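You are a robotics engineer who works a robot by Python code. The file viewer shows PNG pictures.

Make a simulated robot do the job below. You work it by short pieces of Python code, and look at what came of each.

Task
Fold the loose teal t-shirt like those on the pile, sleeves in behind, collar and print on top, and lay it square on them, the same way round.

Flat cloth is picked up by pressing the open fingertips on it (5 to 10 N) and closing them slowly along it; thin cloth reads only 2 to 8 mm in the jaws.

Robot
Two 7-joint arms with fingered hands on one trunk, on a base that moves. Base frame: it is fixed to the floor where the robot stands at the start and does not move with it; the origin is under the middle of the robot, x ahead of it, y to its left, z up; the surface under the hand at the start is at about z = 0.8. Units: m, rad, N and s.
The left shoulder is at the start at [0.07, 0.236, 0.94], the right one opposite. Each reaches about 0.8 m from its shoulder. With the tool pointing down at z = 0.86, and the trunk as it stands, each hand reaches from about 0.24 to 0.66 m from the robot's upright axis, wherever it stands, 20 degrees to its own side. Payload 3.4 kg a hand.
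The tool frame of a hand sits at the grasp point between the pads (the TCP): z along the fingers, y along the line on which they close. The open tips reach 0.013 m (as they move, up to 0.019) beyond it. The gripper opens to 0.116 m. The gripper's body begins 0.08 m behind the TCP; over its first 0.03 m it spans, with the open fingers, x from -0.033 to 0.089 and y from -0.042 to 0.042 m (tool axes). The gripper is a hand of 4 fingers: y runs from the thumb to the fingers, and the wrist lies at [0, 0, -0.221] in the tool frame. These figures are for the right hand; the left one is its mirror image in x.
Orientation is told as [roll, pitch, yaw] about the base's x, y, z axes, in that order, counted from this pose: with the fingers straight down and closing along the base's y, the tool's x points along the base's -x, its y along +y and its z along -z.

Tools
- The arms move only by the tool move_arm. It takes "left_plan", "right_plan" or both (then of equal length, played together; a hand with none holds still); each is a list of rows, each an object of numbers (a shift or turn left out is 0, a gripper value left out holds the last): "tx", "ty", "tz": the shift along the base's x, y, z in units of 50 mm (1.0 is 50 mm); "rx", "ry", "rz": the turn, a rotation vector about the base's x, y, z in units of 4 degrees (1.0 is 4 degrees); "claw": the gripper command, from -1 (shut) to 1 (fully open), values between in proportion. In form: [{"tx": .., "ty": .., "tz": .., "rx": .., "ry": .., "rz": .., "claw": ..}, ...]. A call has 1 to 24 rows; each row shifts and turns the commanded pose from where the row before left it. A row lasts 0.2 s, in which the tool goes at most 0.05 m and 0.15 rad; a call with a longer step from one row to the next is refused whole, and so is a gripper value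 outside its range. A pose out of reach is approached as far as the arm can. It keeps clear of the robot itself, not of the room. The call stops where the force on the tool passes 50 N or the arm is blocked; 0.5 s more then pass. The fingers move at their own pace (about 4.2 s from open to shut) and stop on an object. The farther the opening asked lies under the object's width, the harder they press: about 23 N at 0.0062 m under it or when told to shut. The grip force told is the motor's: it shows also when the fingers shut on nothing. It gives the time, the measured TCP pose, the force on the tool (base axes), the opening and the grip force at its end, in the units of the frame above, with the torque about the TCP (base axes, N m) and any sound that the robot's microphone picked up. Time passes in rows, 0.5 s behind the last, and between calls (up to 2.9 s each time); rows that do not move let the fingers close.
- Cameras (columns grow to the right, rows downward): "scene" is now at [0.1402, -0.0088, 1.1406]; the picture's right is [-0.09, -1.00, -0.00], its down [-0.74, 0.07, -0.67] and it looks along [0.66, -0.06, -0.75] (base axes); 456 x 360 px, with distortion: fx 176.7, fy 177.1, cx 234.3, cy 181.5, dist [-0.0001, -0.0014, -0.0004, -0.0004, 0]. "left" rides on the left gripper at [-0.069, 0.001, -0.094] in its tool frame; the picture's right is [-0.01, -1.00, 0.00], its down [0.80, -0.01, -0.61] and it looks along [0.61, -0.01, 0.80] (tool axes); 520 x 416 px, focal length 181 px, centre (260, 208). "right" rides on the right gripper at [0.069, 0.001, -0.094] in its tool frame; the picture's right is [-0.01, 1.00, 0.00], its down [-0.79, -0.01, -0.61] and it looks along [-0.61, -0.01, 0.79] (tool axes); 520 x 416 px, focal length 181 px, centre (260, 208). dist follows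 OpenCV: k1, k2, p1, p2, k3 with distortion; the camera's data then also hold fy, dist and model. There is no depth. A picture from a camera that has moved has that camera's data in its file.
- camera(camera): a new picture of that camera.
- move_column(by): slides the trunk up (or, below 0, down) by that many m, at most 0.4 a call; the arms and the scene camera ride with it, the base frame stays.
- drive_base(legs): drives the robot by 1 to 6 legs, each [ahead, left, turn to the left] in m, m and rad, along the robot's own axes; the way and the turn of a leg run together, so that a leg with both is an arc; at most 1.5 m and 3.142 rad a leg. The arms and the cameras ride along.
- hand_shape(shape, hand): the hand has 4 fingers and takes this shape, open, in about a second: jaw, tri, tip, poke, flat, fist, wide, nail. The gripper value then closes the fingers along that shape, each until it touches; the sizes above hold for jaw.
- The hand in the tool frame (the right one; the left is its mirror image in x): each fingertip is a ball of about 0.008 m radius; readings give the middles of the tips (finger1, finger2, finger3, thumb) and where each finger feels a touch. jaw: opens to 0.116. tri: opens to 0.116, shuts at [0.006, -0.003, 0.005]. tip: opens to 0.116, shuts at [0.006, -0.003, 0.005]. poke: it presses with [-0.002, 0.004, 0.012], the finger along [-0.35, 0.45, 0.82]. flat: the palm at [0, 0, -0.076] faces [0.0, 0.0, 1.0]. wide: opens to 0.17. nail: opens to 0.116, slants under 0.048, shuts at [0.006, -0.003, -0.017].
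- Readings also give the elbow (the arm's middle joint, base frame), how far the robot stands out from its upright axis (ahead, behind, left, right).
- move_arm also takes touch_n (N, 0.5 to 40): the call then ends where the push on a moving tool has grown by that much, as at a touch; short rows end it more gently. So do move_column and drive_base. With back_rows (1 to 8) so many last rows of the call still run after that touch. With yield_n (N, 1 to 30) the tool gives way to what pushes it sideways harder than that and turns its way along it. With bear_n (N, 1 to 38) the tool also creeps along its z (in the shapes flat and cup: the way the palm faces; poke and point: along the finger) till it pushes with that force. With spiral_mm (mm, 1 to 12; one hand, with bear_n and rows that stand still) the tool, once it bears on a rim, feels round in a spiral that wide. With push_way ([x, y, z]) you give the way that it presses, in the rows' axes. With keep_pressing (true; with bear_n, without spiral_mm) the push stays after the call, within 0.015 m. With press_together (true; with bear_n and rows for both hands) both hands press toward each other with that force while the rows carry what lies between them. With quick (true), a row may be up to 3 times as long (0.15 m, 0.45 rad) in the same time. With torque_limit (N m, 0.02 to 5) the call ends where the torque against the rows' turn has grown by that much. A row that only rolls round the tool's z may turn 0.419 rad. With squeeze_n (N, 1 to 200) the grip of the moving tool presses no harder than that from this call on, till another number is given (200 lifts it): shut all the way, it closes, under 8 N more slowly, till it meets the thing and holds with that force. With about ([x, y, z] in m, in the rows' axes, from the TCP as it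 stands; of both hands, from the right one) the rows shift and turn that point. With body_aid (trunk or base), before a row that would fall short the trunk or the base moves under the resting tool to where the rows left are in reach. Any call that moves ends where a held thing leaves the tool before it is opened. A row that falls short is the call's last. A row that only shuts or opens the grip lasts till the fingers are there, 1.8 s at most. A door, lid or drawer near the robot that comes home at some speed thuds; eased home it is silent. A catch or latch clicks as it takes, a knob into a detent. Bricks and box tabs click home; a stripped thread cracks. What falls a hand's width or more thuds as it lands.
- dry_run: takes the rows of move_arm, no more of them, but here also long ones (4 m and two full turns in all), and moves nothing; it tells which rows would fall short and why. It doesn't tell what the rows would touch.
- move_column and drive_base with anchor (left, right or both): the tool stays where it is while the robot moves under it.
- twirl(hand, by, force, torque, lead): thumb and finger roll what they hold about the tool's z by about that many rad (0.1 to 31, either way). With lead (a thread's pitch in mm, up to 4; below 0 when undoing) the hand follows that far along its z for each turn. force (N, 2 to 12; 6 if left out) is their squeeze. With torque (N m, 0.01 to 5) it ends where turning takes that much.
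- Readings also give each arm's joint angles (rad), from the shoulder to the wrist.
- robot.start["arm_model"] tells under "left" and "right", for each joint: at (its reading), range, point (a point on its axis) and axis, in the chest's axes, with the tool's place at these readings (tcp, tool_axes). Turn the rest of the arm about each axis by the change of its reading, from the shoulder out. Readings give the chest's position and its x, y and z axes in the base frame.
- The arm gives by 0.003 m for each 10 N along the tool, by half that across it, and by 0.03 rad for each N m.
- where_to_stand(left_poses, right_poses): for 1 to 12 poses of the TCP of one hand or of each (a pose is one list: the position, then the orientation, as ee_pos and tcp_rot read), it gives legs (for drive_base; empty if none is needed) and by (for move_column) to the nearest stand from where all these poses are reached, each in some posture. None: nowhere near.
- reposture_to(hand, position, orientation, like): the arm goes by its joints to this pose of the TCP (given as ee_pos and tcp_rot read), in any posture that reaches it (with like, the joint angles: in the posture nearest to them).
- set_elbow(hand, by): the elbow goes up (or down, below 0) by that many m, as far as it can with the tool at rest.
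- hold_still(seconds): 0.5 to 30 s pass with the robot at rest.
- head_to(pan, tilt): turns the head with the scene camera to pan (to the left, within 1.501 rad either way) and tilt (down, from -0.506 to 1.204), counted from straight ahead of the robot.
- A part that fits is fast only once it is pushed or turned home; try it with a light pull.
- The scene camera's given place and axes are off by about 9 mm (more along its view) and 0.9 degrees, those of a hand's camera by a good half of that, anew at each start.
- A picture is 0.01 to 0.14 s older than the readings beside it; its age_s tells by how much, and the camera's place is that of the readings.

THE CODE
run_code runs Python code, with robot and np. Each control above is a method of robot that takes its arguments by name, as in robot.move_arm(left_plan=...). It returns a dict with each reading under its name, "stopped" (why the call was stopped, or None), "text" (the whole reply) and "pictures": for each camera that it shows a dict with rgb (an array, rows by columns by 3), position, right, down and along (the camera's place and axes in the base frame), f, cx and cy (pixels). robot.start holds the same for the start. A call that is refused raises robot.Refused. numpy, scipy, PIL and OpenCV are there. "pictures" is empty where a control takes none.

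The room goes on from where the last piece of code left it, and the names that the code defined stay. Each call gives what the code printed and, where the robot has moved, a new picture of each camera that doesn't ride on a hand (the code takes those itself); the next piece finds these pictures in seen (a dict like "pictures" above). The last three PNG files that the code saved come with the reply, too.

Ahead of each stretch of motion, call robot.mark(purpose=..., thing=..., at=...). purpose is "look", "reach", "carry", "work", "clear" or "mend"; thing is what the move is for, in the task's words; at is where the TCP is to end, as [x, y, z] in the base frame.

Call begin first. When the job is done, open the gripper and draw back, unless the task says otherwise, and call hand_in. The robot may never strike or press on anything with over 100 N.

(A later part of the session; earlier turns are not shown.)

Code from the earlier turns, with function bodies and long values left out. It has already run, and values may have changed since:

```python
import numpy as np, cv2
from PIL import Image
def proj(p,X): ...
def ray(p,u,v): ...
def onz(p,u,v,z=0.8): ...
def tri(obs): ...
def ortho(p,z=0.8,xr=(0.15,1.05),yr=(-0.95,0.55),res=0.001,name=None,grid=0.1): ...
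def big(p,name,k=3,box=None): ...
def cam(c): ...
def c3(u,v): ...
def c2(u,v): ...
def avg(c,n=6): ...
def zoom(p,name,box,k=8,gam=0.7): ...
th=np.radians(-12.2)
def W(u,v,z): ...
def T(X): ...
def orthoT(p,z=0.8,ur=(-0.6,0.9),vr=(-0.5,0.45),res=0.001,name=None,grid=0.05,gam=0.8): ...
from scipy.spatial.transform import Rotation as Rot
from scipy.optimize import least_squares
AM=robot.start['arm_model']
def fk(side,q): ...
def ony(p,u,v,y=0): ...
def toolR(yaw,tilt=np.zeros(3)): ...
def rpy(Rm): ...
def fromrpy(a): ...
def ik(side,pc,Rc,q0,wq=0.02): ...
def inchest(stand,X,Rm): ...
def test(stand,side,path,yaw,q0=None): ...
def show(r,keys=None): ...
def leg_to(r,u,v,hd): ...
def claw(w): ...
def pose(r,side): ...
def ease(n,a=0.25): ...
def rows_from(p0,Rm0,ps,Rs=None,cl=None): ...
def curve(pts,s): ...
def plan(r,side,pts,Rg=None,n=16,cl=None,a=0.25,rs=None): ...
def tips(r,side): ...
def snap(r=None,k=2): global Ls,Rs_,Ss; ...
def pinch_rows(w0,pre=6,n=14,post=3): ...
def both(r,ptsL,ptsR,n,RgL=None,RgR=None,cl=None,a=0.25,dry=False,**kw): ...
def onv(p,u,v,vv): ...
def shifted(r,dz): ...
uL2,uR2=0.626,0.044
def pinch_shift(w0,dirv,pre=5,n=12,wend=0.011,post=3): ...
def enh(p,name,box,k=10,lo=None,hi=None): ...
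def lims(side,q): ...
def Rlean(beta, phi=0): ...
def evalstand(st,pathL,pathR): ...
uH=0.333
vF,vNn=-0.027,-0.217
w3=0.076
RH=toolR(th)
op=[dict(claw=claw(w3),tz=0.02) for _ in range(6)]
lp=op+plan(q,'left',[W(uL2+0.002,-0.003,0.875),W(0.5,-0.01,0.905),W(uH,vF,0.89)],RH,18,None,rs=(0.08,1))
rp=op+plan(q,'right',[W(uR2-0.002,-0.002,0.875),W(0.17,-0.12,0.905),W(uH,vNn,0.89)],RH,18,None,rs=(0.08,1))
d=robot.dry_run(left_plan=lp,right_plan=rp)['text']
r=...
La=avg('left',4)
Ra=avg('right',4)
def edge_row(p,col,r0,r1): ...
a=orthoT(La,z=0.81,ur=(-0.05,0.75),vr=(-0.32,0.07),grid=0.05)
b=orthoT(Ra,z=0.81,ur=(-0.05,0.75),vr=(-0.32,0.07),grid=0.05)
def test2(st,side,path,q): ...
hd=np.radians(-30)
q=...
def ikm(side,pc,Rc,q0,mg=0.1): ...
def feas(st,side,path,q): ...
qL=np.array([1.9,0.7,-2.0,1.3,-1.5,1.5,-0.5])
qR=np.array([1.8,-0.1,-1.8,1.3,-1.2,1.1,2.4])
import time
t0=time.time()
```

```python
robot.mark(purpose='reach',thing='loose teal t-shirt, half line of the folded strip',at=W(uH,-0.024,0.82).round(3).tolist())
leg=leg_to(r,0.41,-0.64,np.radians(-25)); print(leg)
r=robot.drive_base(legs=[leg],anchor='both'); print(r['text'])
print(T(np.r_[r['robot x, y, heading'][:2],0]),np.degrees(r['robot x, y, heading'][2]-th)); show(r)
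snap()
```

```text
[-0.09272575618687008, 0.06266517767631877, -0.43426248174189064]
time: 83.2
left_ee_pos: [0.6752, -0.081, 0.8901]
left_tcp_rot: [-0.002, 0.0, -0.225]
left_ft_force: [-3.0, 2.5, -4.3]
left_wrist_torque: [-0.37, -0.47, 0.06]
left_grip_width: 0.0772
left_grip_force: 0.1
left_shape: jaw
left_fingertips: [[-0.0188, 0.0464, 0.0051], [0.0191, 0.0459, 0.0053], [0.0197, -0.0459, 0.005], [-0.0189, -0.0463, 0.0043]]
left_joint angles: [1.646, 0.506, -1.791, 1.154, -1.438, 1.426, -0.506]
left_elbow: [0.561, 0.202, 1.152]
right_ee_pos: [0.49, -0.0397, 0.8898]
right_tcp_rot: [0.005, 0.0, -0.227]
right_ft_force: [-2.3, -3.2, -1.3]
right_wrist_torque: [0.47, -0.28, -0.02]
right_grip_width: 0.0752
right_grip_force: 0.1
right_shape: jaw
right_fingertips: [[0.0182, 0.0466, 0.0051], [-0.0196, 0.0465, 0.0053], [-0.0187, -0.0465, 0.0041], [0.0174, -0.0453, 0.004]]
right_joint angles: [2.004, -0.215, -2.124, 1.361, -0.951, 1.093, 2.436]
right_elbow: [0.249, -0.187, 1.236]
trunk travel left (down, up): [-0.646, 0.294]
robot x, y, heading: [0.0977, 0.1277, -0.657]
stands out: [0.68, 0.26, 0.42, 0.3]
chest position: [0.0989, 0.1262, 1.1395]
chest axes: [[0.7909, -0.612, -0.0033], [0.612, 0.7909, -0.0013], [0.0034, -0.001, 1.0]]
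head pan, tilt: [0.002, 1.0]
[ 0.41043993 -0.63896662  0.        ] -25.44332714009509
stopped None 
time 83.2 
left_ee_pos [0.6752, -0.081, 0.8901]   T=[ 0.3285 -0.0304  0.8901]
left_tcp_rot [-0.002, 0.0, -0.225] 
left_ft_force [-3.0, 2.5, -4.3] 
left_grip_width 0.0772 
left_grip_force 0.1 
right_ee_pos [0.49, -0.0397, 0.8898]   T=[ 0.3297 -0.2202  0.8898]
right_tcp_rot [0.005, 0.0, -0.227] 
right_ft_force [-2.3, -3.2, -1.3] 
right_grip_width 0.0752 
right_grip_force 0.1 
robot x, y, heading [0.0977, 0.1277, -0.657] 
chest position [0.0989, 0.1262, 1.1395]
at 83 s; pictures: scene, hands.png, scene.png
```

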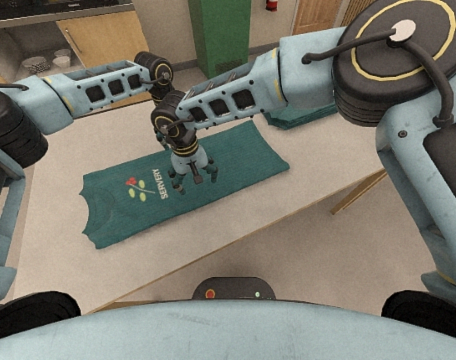

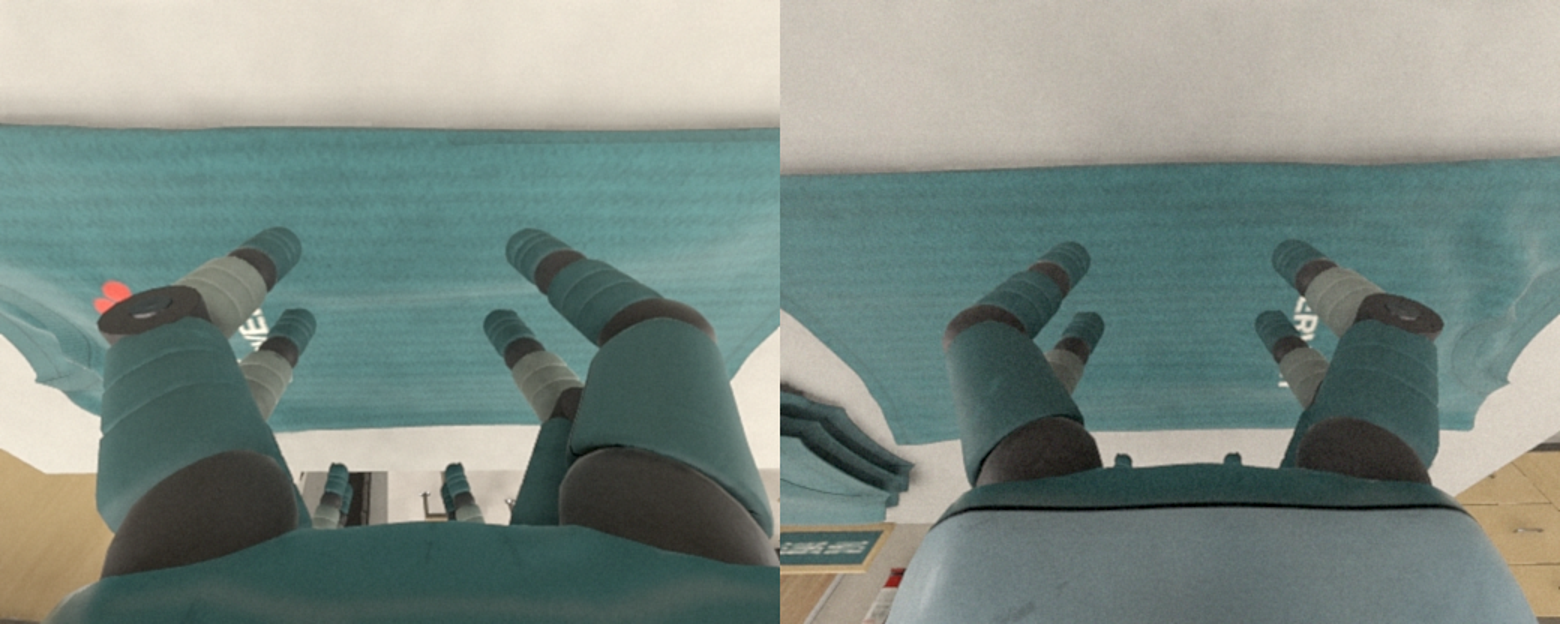

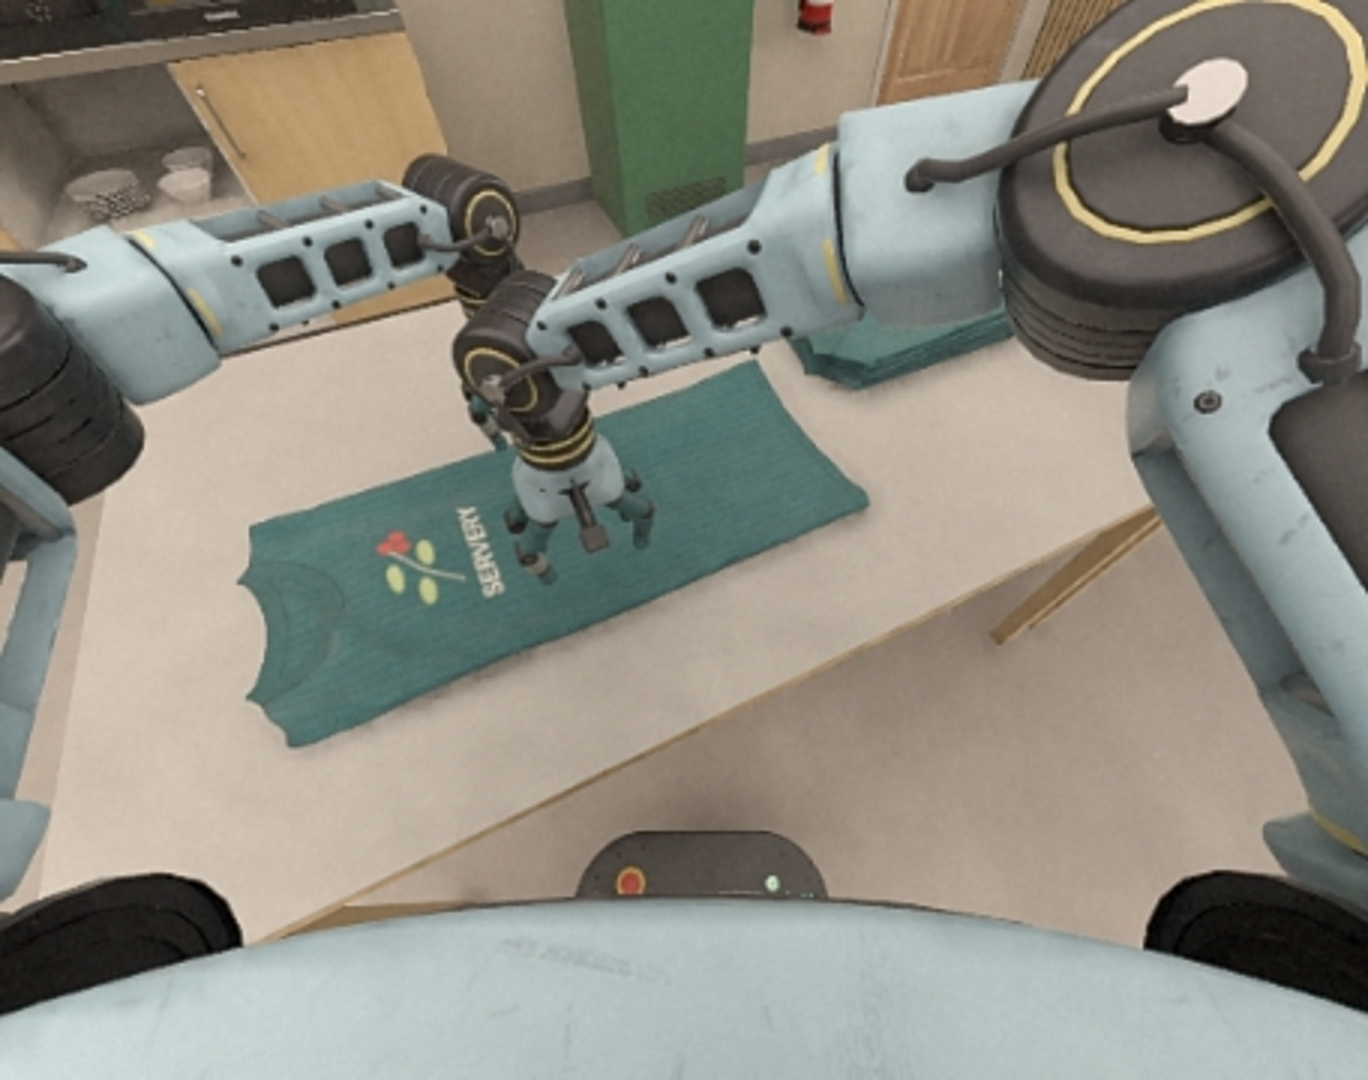

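```python
uH=0.333; vF,vNn=-0.022,-0.218
r=both(r,[W(uH,vF,0.85),W(uH,vF,0.825)],[W(uH,vNn,0.85),W(uH,vNn,0.825)],8,RH,RH,a=0.4)
snap(); orthoT(Ss,z=0.81,name='o0.png',ur=(-0.15,0.85),vr=(-0.42,0.35))
```

```text
stopped None 
time 85.8 
left_ee_pos [0.6836, -0.0786, 0.8255]   T=[ 0.3326 -0.0227  0.8255]
left_tcp_rot [-0.002, 0.002, -0.216] 
left_ft_force [-2.7, 2.8, -3.5] 
left_grip_width 0.0772 
left_grip_force 0.0 
right_ee_pos [0.4912, -0.0374, 0.8256]   T=[ 0.3322 -0.2195  0.8256]
right_tcp_rot [0.0, -0.002, -0.216] 
right_ft_force [-1.7, -2.7, -1.0] 
right_grip_width 0.0752 
right_grip_force 0.1 
robot x, y, heading [0.0977, 0.1277, -0.657] 
chest position [0.0989, 0.126, 1.1395]
at 86 s; pictures: scene, hands.png, scene.png, o0.png
```

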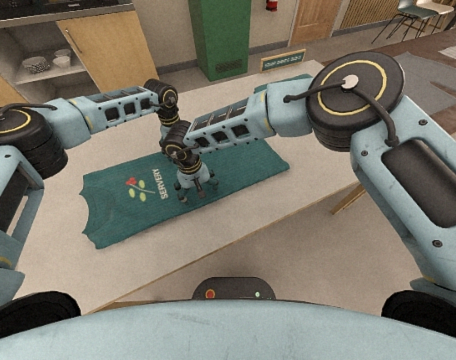

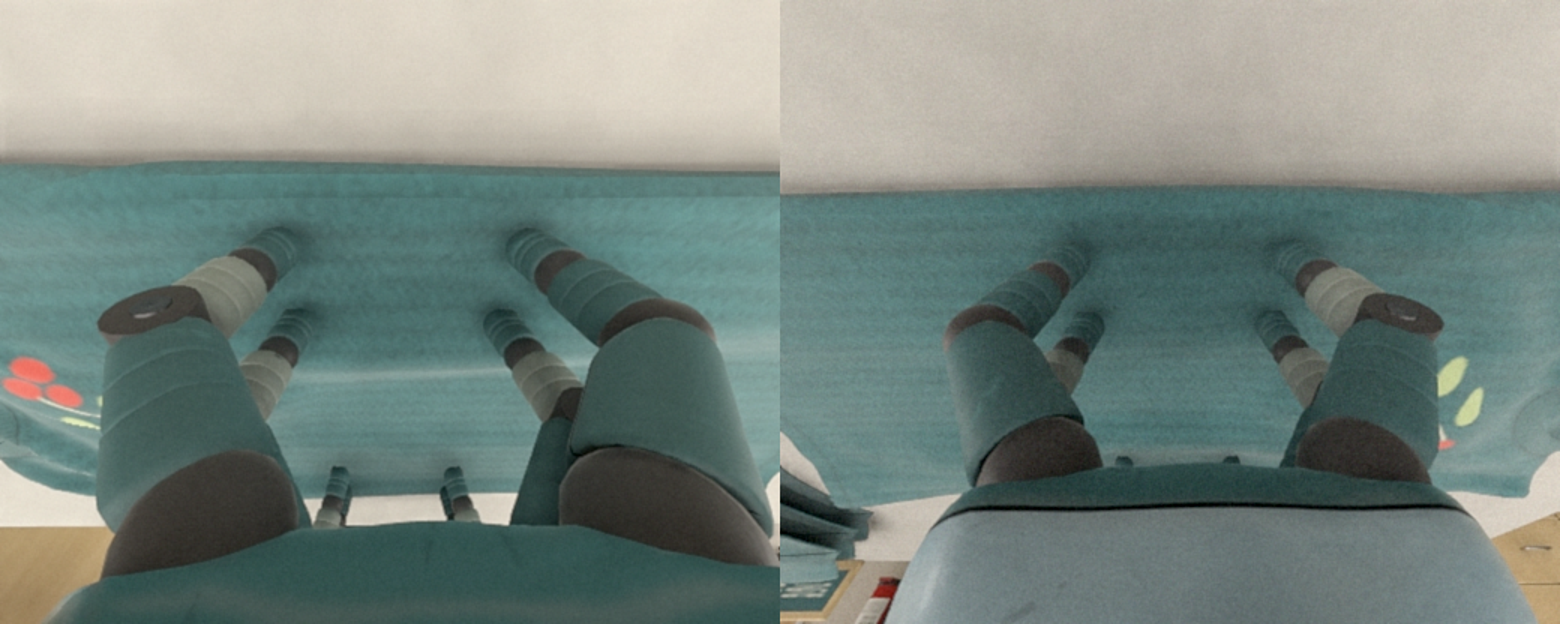

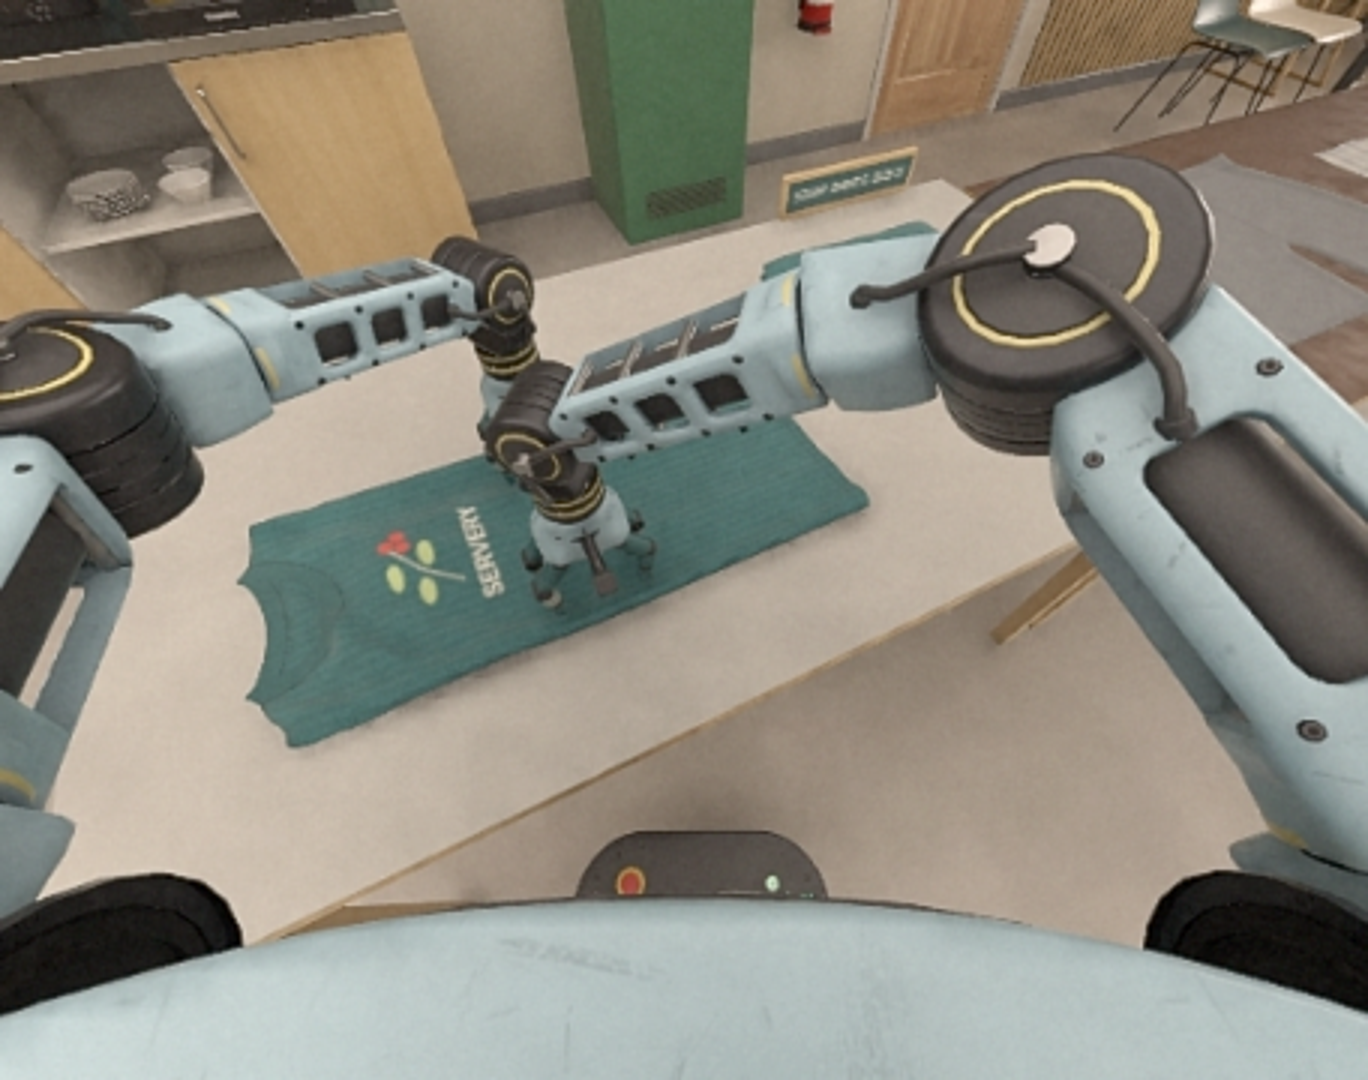

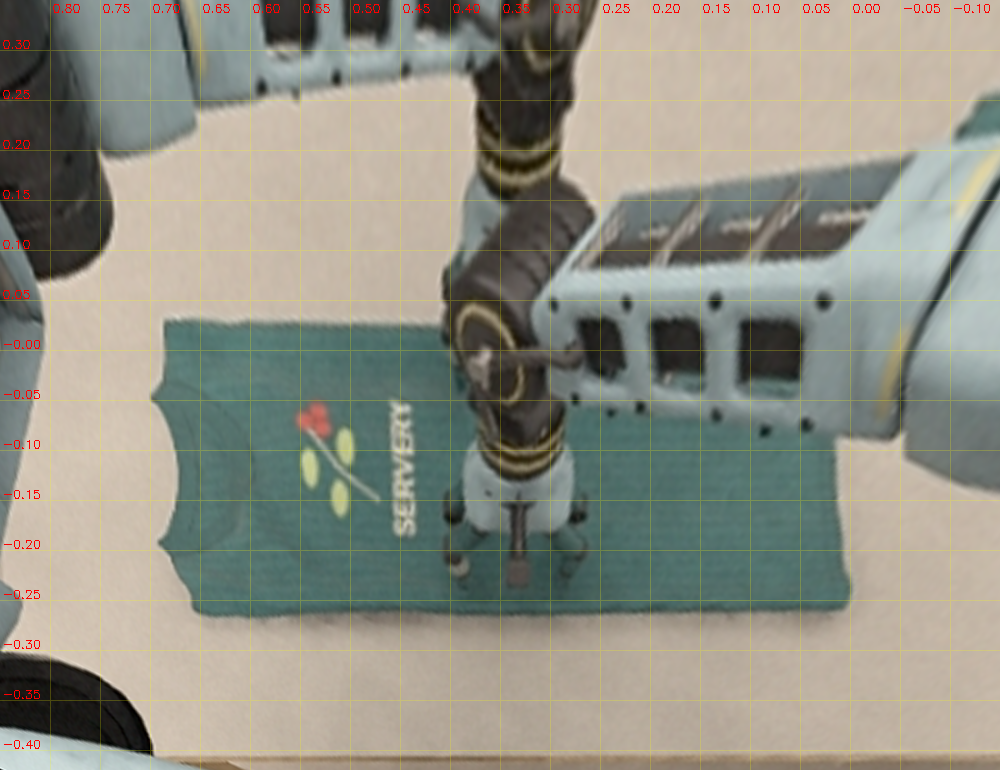

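```python
robot.mark(purpose='work',thing='loose teal t-shirt: pinch the half line',at=W(uH,vF,0.818).round(3).tolist())
rows=[dict(tz=0.0) for _ in range(7)]+[dict(claw=claw(w)) for w in np.linspace(0.071,0.016,12)]+[dict(claw=-1.0) for _ in range(3)]
r=robot.move_arm(left_plan=rows,right_plan=rows,bear_n=7); print(r['text'])
snap()
```

```text
time: 95.0
left_ee_pos: [0.6823, -0.0791, 0.8162]
left_tcp_rot: [-0.003, 0.002, -0.218]
left_ft_force: [-2.9, 2.0, 6.7]
left_mean force: [-2.69, 2.24, 6.17]
left_wrist_torque: [-0.31, -0.41, 0.03]
left_grip_width: 0.014
left_grip_force: 23.1
left_shape: jaw
left_fingertips: [[-0.0189, 0.0086, 0.0024], [0.0196, 0.0097, 0.0033], [0.0191, -0.0108, 0.0026], [-0.0188, -0.0106, 0.0022]]
left_joint angles: [1.504, 0.454, -1.817, 1.028, -1.475, 1.302, -0.56]
left_elbow: [0.556, 0.189, 1.116]
right_ee_pos: [0.4912, -0.0374, 0.8154]
right_tcp_rot: [-0.002, -0.005, -0.217]
right_ft_force: [-2.1, -2.9, 6.2]
right_mean force: [-1.55, -2.97, 5.85]
right_wrist_torque: [0.33, -0.22, -0.03]
right_grip_width: 0.016
right_grip_force: 22.9
right_shape: jaw
right_fingertips: [[0.0185, 0.0089, 0.0024], [-0.0186, 0.0111, 0.0018], [-0.0196, -0.0101, 0.0035], [0.0194, -0.0129, 0.0028]]
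right_joint angles: [1.777, -0.248, -2.149, 1.276, -1.154, 1.051, 2.482]
right_elbow: [0.265, -0.188, 1.177]
left joints allow a turn about the tool's z of: [2.443, -3.491]
right joints allow a turn about the tool's z of: [0.524, -5.411]
trunk travel left (down, up): [-0.646, 0.294]
robot x, y, heading: [0.0977, 0.1276, -0.657]
stands out: [0.68, 0.26, 0.4, 0.3]
chest position: [0.0965, 0.1267, 1.1396]
chest axes: [[0.7909, -0.6119, -0.0012], [0.6119, 0.7909, -0.0003], [0.0012, -0.0005, 1.0]]
head pan, tilt: [0.002, 1.0]
at 95 s; pictures: scene, hands.png, scene.png
```

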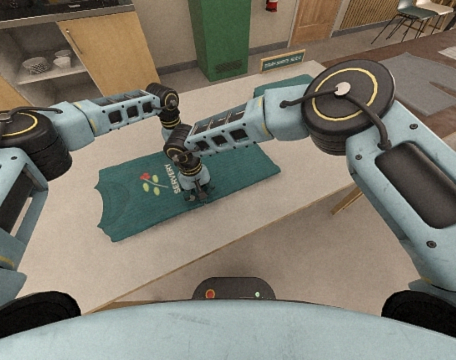

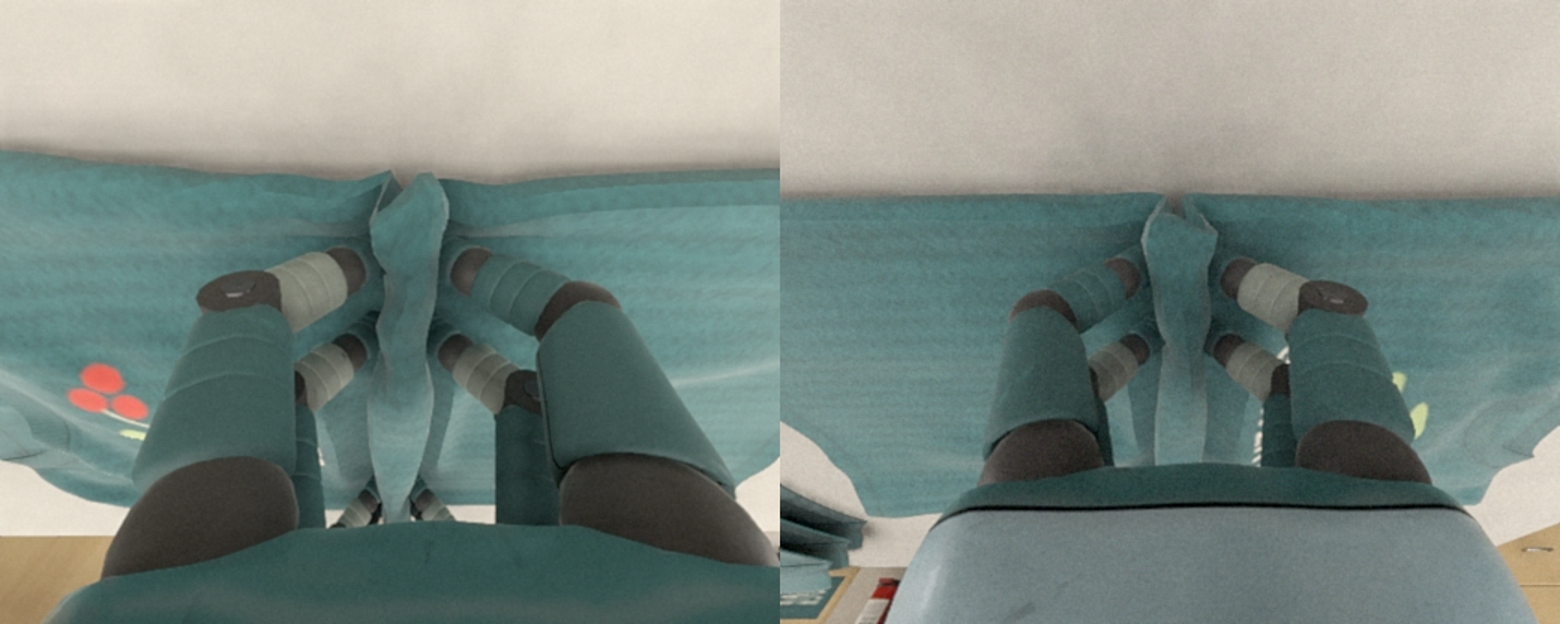

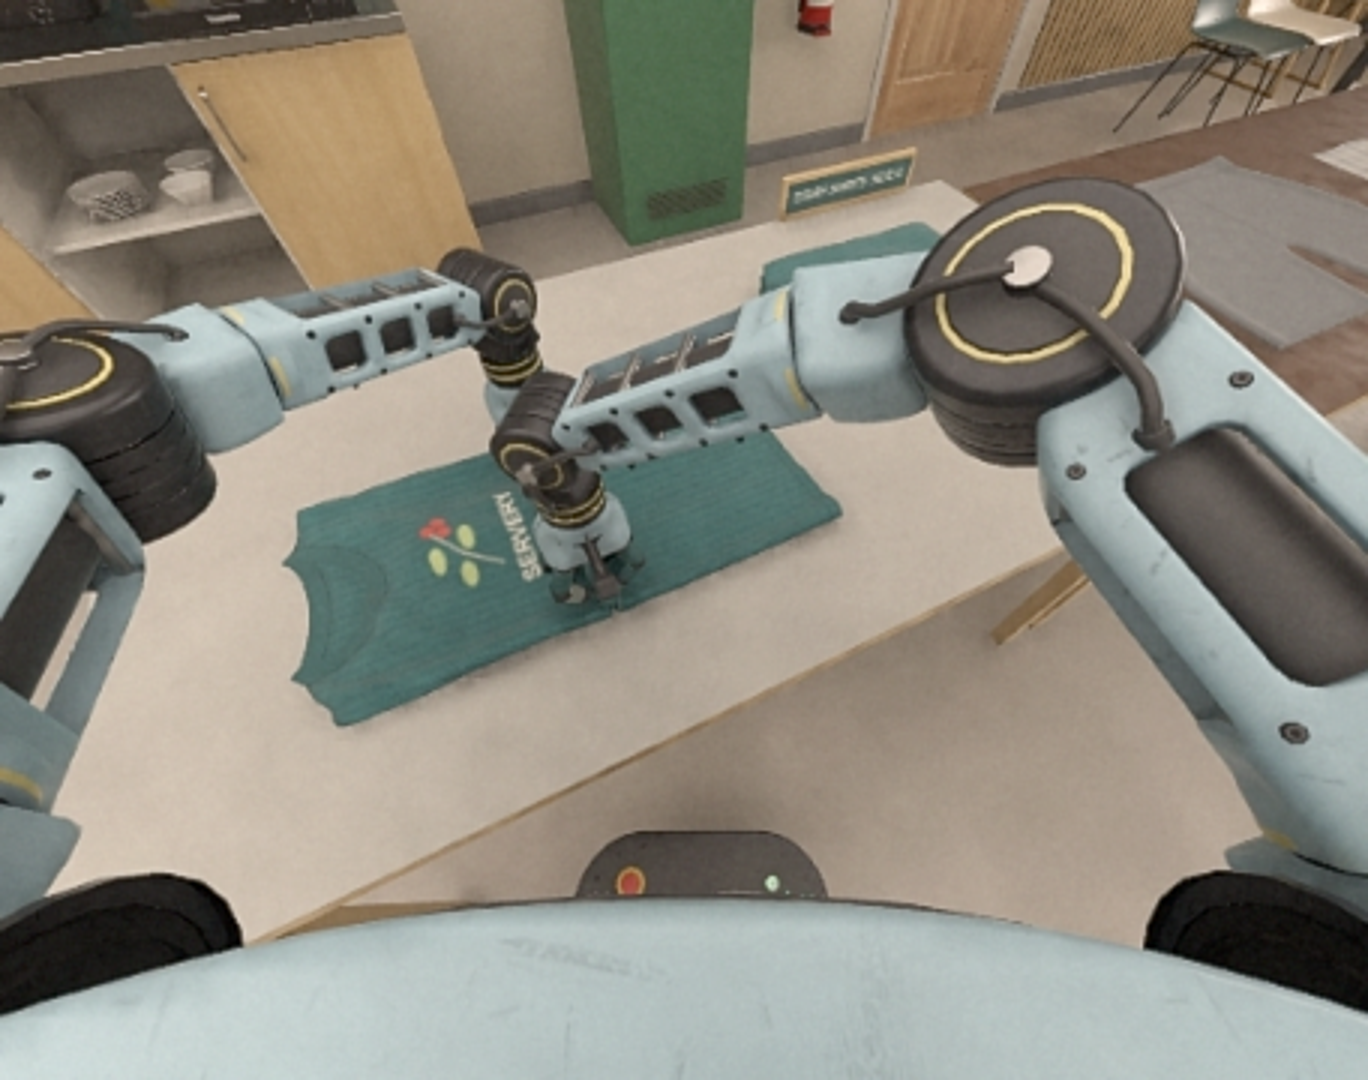

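```python
rc=robot.camera(camera='scene'); print({k:v for k,v in rc.items() if k not in('pictures',)})
show(r)
if abs(r['left_ee_pos'][2]-0.816)<0.005 and abs(rc['pictures']['scene']['position'][2]-Ss['position'][2])<0.005:
    robot.mark(purpose='work',thing='loose teal t-shirt: lift by the half line to fold it in half',at=W(0.52,vF,1.16).round(3).tolist())
    r=robot.move_column(by=0.09); show(r)
    snap()
```

```text
{'stopped': None, 'text': 'taken', 'taken': ''}
stopped None 
time 95.0 
left_ee_pos [0.6823, -0.0791, 0.8162]   T=[ 0.3319 -0.0239  0.8162]
left_tcp_rot [-0.003, 0.002, -0.218] 
left_ft_force [-2.9, 2.0, 6.7] 
left_grip_width 0.014 
left_grip_force 23.1 
right_ee_pos [0.4912, -0.0374, 0.8154]   T=[ 0.3322 -0.2195  0.8154]
right_tcp_rot [-0.002, -0.005, -0.217] 
right_ft_force [-2.1, -2.9, 6.2] 
right_grip_width 0.016 
right_grip_force 22.9 
robot x, y, heading [0.0977, 0.1276, -0.657] 
chest position [0.0965, 0.1267, 1.1396] 
stopped None 
time 97.0 
left_ee_pos [0.6838, -0.0794, 0.9003]   T=[ 0.3319 -0.0223  0.9003]
left_tcp_rot [-0.002, 0.004, -0.218] 
left_ft_force [-3.8, 2.2, -5.4] 
left_grip_width 0.0139 
left_grip_force 23.1 
right_ee_pos [0.4924, -0.0378, 0.9018]   T=[ 0.3321 -0.2182  0.9018]
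right_tcp_rot [0.0, -0.002, -0.216] 
right_ft_force [-1.5, -3.1, -1.5] 
right_grip_width 0.016 
right_grip_force 23.2 
robot x, y, heading [0.0977, 0.1277, -0.657] 
chest position [0.0995, 0.1258, 1.2294]
at 97 s; pictures: scene, hands.png, scene.png
```

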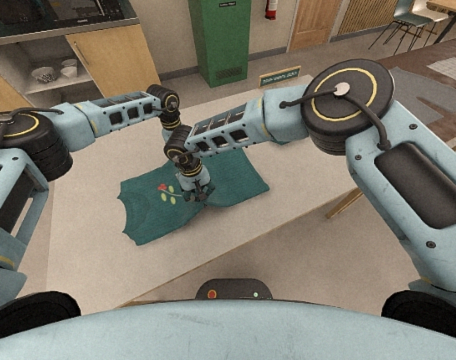

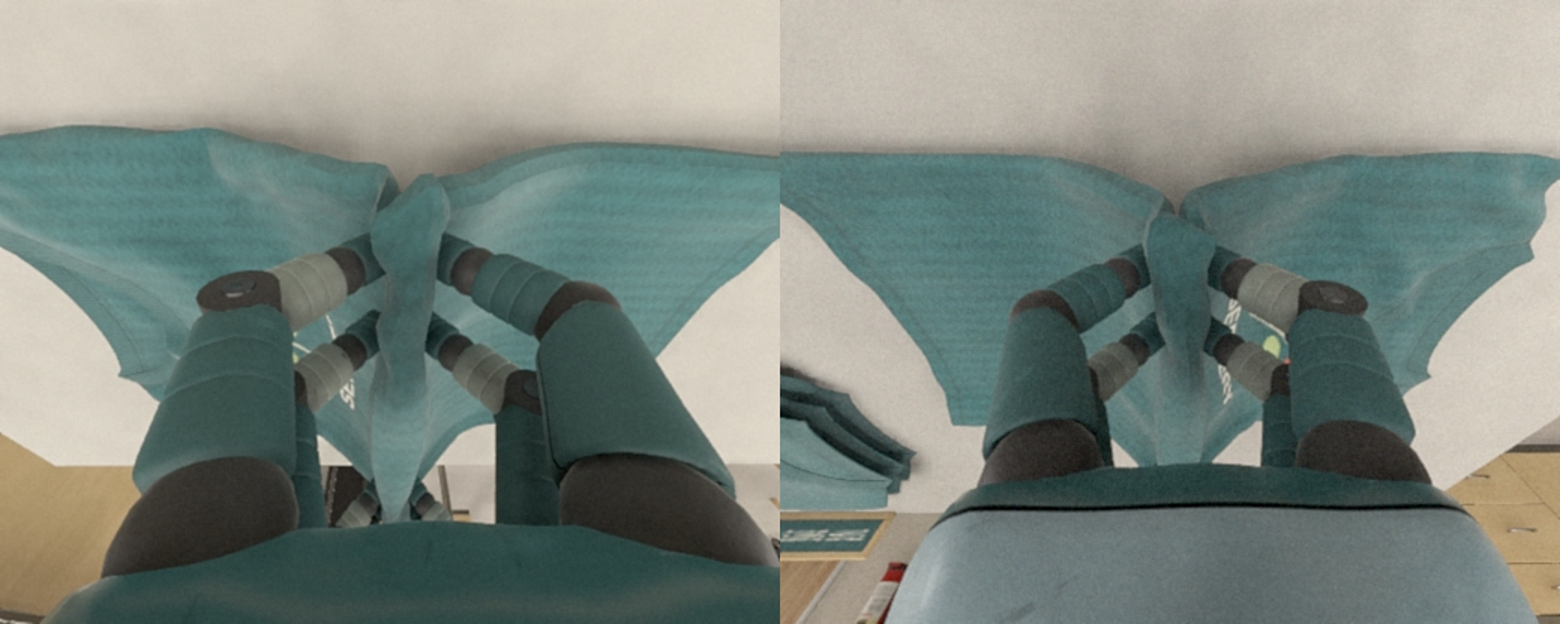

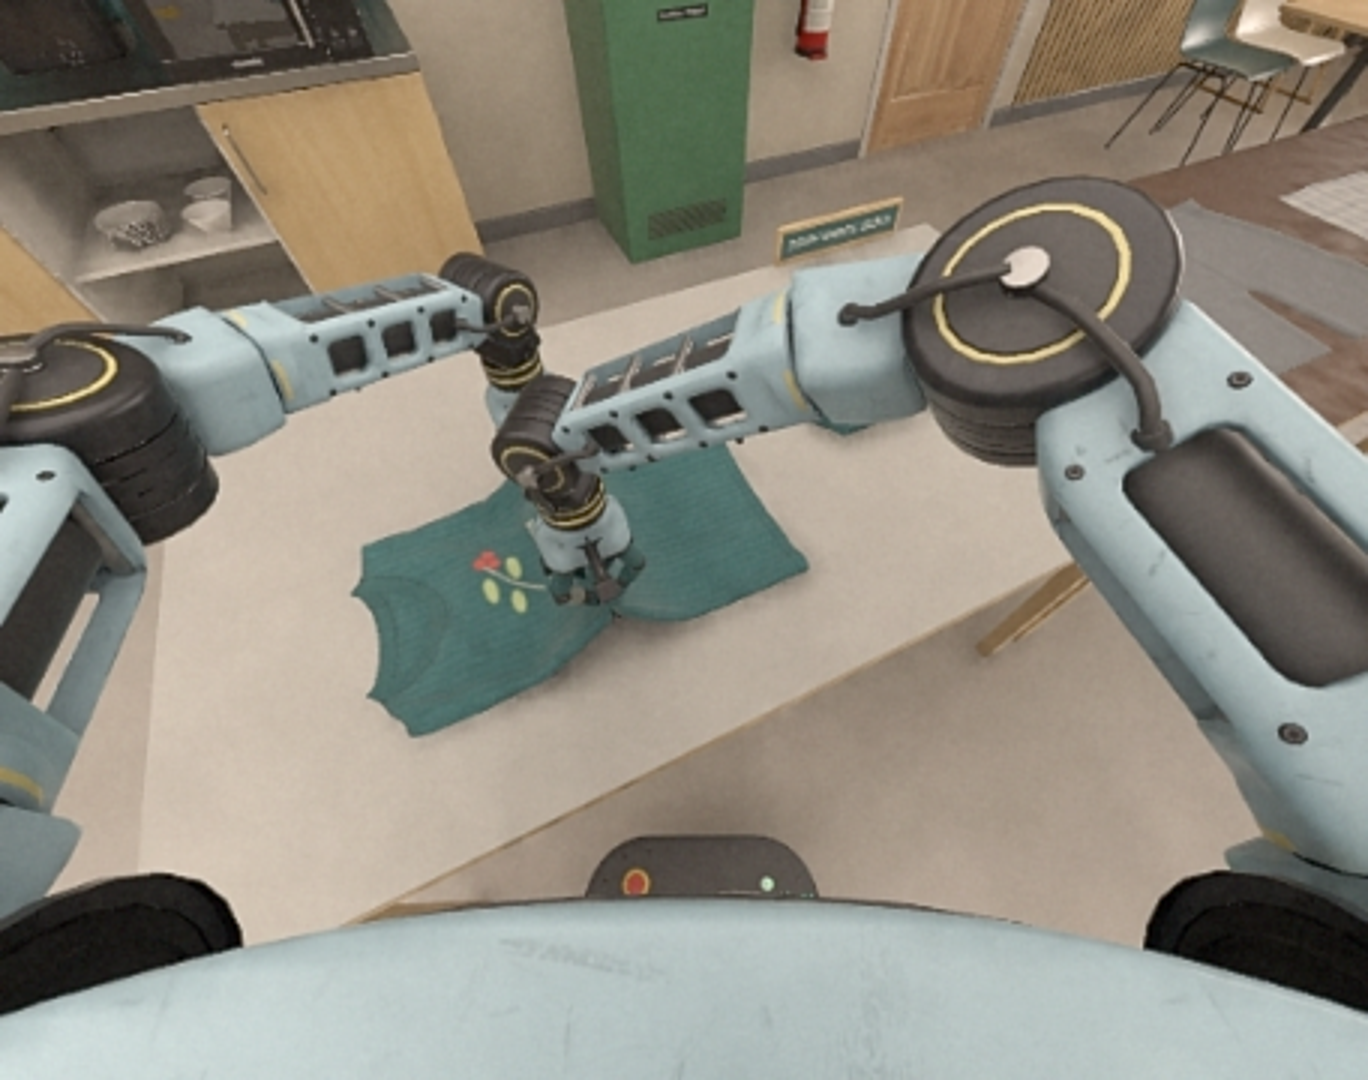

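```python
Rl=Rlean(32,7)
path=[(0.42,1.01),(0.52,1.14)]
r=both(r,[W(u,vF,z) for u,z in path],[W(u,vNn,z) for u,z in path],20,Rl,Rl,a=0.3)
print(r['left_joint angles'],r['right_joint angles'])
snap()
```

```text
stopped None 
time 101.6 
left_ee_pos [0.7237, 0.1058, 1.1405]   T=[ 0.5213 -0.0225  1.1405]
left_tcp_rot [0.558, -0.129, -0.211] 
left_ft_force [-3.8, 1.4, -4.5] 
left_grip_width 0.0137 
left_grip_force 23.5 
right_ee_pos [0.5326, 0.1457, 1.141]   T=[ 0.5199 -0.2177  1.141 ]
right_tcp_rot [0.56, -0.124, -0.211] 
right_ft_force [-2.4, -1.9, -1.2] 
right_grip_width 0.0158 
right_grip_force 23.0 
robot x, y, heading [0.0977, 0.1277, -0.657] 
chest position [0.0995, 0.1269, 1.2294] 
[2.133, 0.703, -2.101, 1.415, -1.538, 1.92, -0.56] [1.946, -0.265, -1.618, 1.234, -0.97, 1.018, 2.512]
at 102 s; pictures: scene, hands.png, scene.png
```

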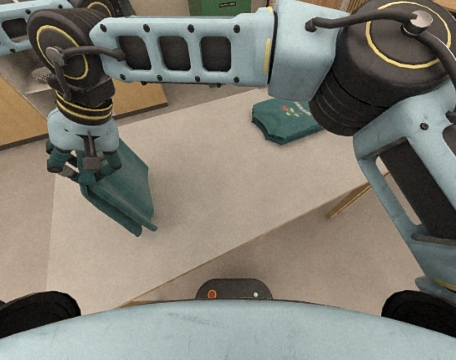

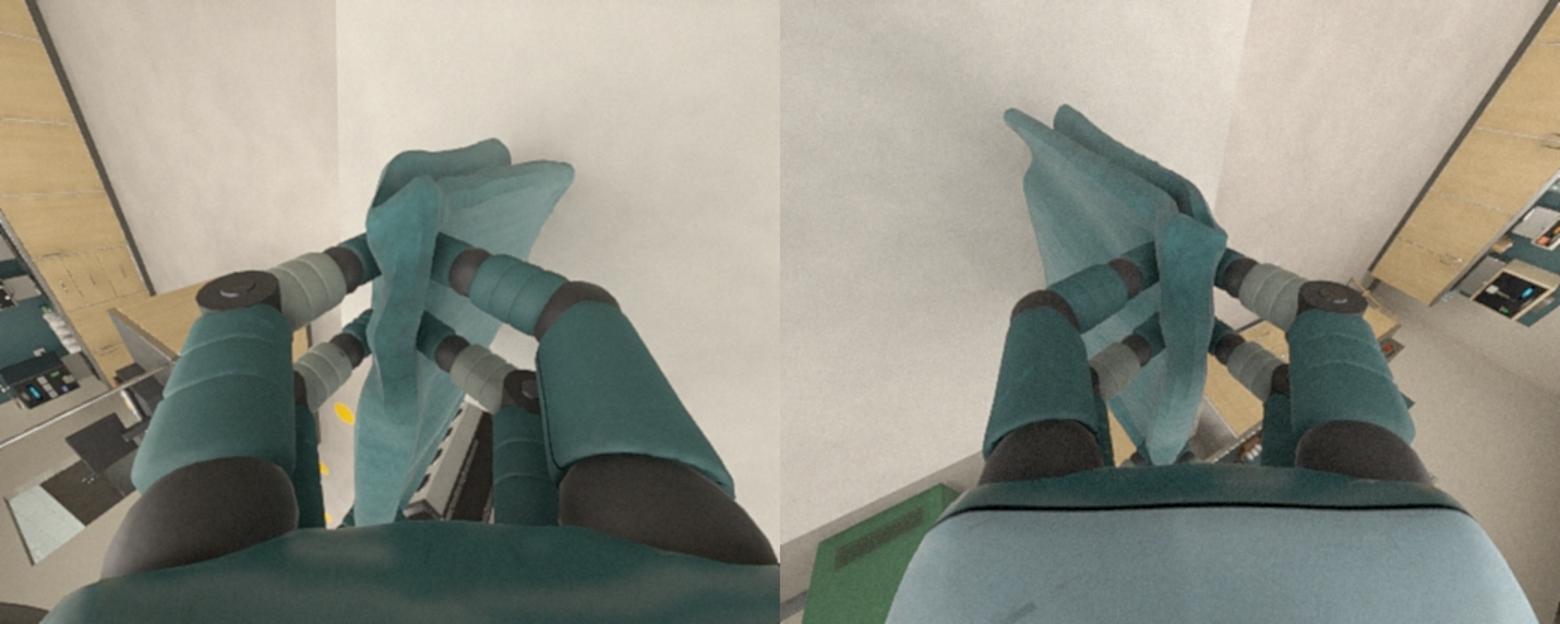

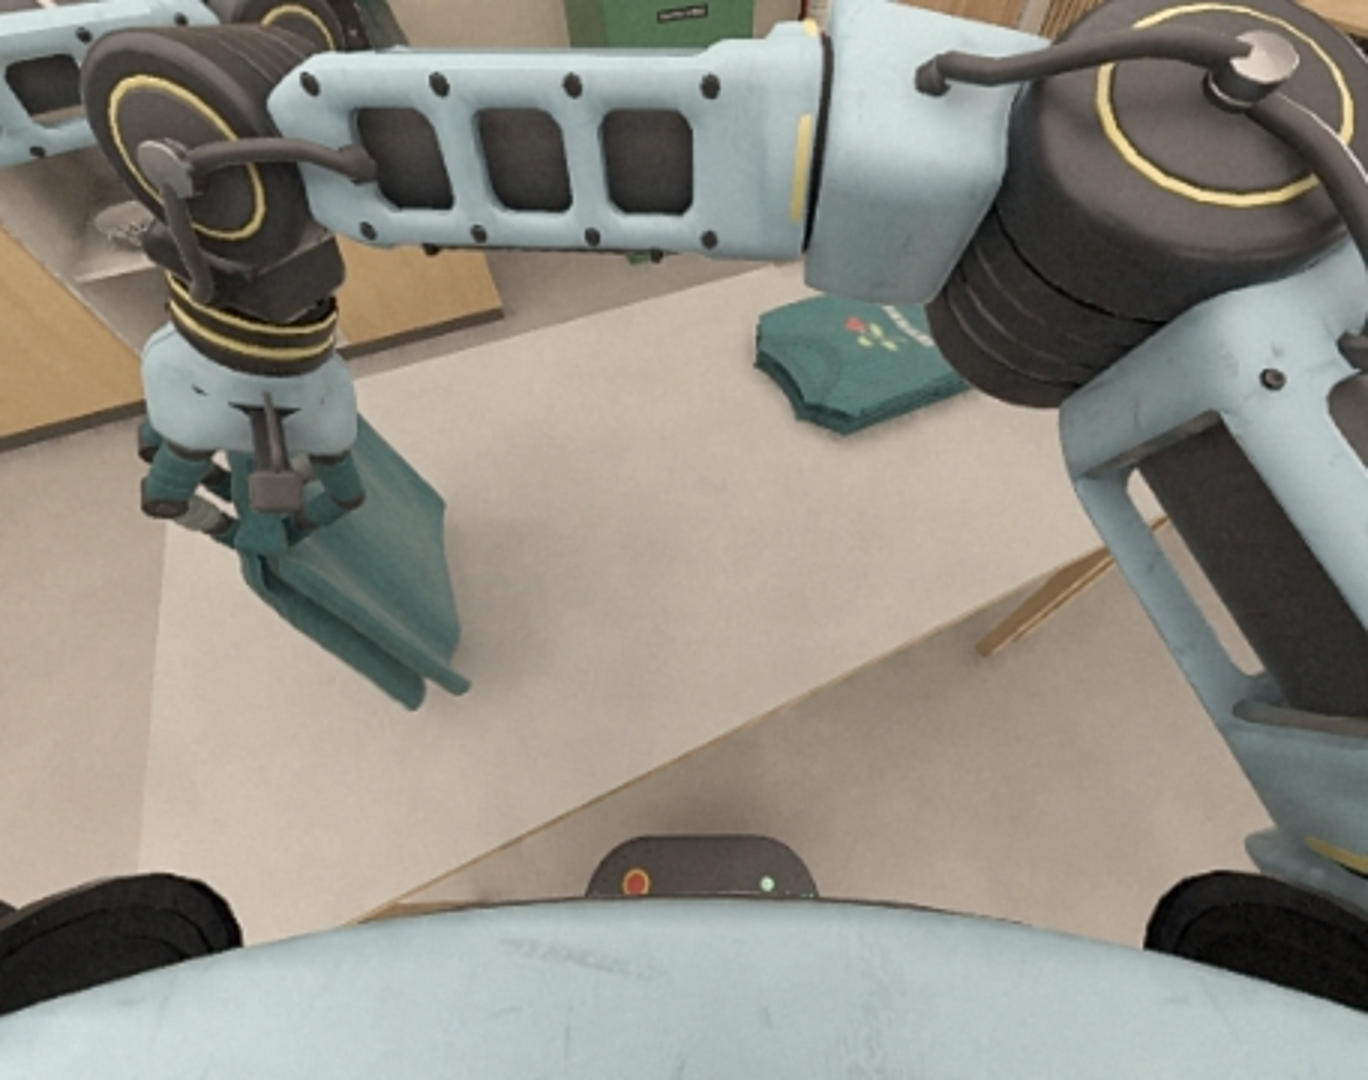

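```python
La=avg('left',4); Ra=avg('right',4); Sa=avg('scene',4)
for nm,o in dict(hem_near=[(Sa,*c3(465,689)),(Ra,152.5,73.5)],sh_near=[(Sa,*c3(415,707)),(Ra,190,70.5)],hem_far=[(Sa,*c3(444,505)),(La,381,110)]).items():
    X,e=tri(o); print(nm,T(X).round(3),e)
print('sh_far',T(onz(La,334,93,0.83)).round(3))
zoom(Sa,'z0.png',(50,120,180,250),8,0.6)
```

```text
hem_near [ 0.514 -0.247  0.84 ] [array([ 0.1, -0.1]), array([ 0.2, -0.1])]
sh_near [ 0.564 -0.251  0.855] [array([-0.8,  0.5]), array([-1.5,  0.5])]
hem_far [0.485 0.035 0.824] [array([ 1.2, -0.6]), array([-3.5,  0.4])]
sh_far [0.563 0.056 0.83 ]
at 104 s; pictures: z0.png
```

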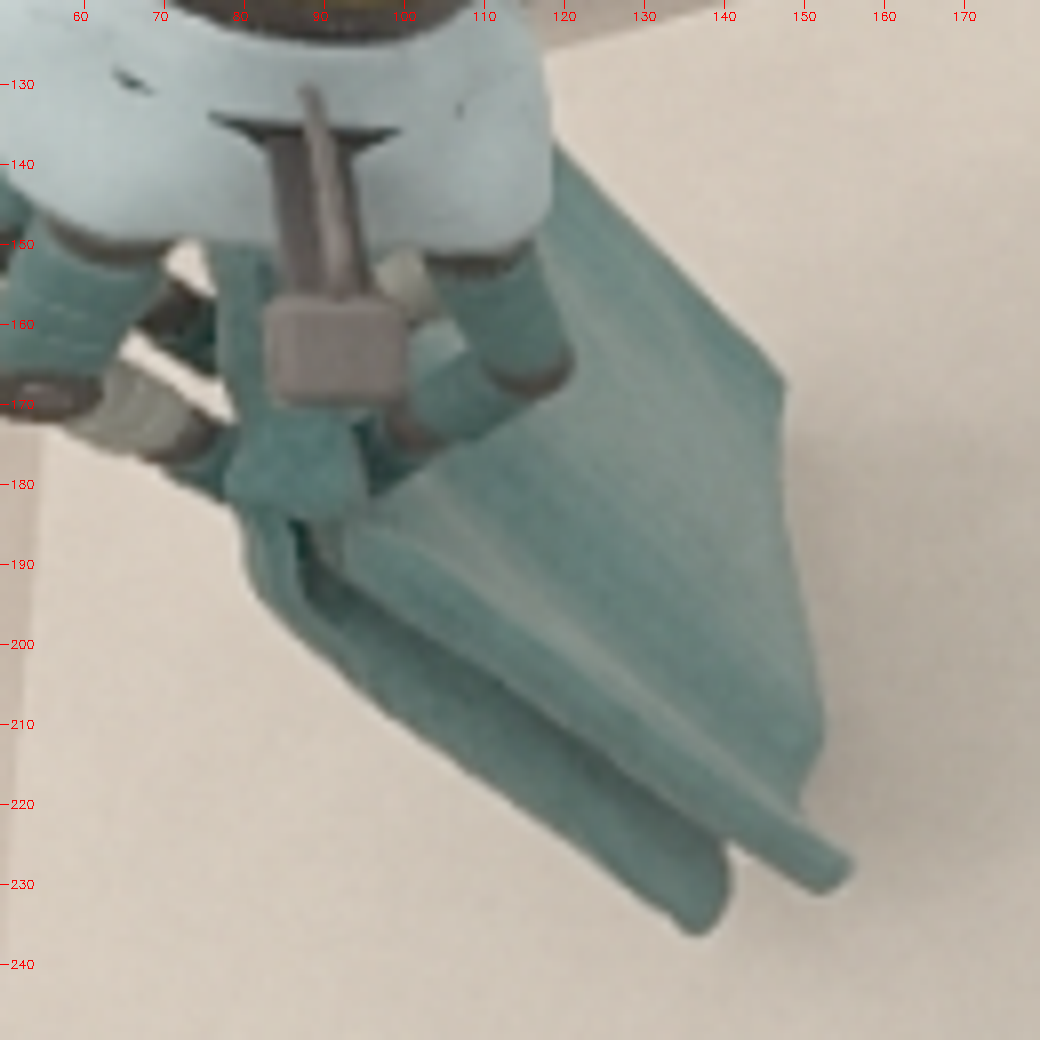

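```python
hd=r['robot x, y, heading'][2]-th
st=(-0.235,-0.478,hd,1.205)
lay=[(-0.124,1.115,32,7),(-0.25,1.0,22,7),(-0.385,0.895,10,7)]
print(feas(st,'left',[(a,0.152,z,Rlean(b,f)) for a,z,b,f in lay],qL),feas(st,'right',[(a,-0.044,z,Rlean(b,f)) for a,z,b,f in lay],qR))
robot.mark(purpose='carry',thing='folded teal t-shirt to the pile',at=W(0.05,0.139,1.14).round(3).tolist())
leg=leg_to(r,-0.06,-0.479,hd); print(leg)
r=robot.drive_base(legs=[leg]); show(r); print(T(np.r_[r['robot x, y, heading'][:2],0]),np.degrees(r['robot x, y, heading'][2]-th))
snap()
```

```text
[0.    0.    0.006] [0.001 0.    0.   ]
[0.3465610828420834, -0.35608771600639494, 0.0]
stopped None 
time 107.5 
left_ee_pos [0.7772, -0.3819, 1.1407]   T=[0.0559 0.1329 1.1407]
left_tcp_rot [0.559, -0.129, -0.202] 
left_ft_force [-3.6, 1.2, -4.8] 
left_grip_width 0.0137 
left_grip_force 23.0 
right_ee_pos [0.5856, -0.3433, 1.1406]   T=[ 0.0532 -0.0626  1.1406]
right_tcp_rot [0.557, -0.122, -0.202] 
right_ft_force [-2.2, -2.1, -1.1] 
right_grip_width 0.0158 
right_grip_force 23.2 
robot x, y, heading [0.148, -0.3662, -0.653] 
chest position [0.1527, -0.3656, 1.2294] 
[-0.06167615 -0.48542929  0.        ] -25.21414402204276
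at 108 s; pictures: scene, hands.png, scene.png
```

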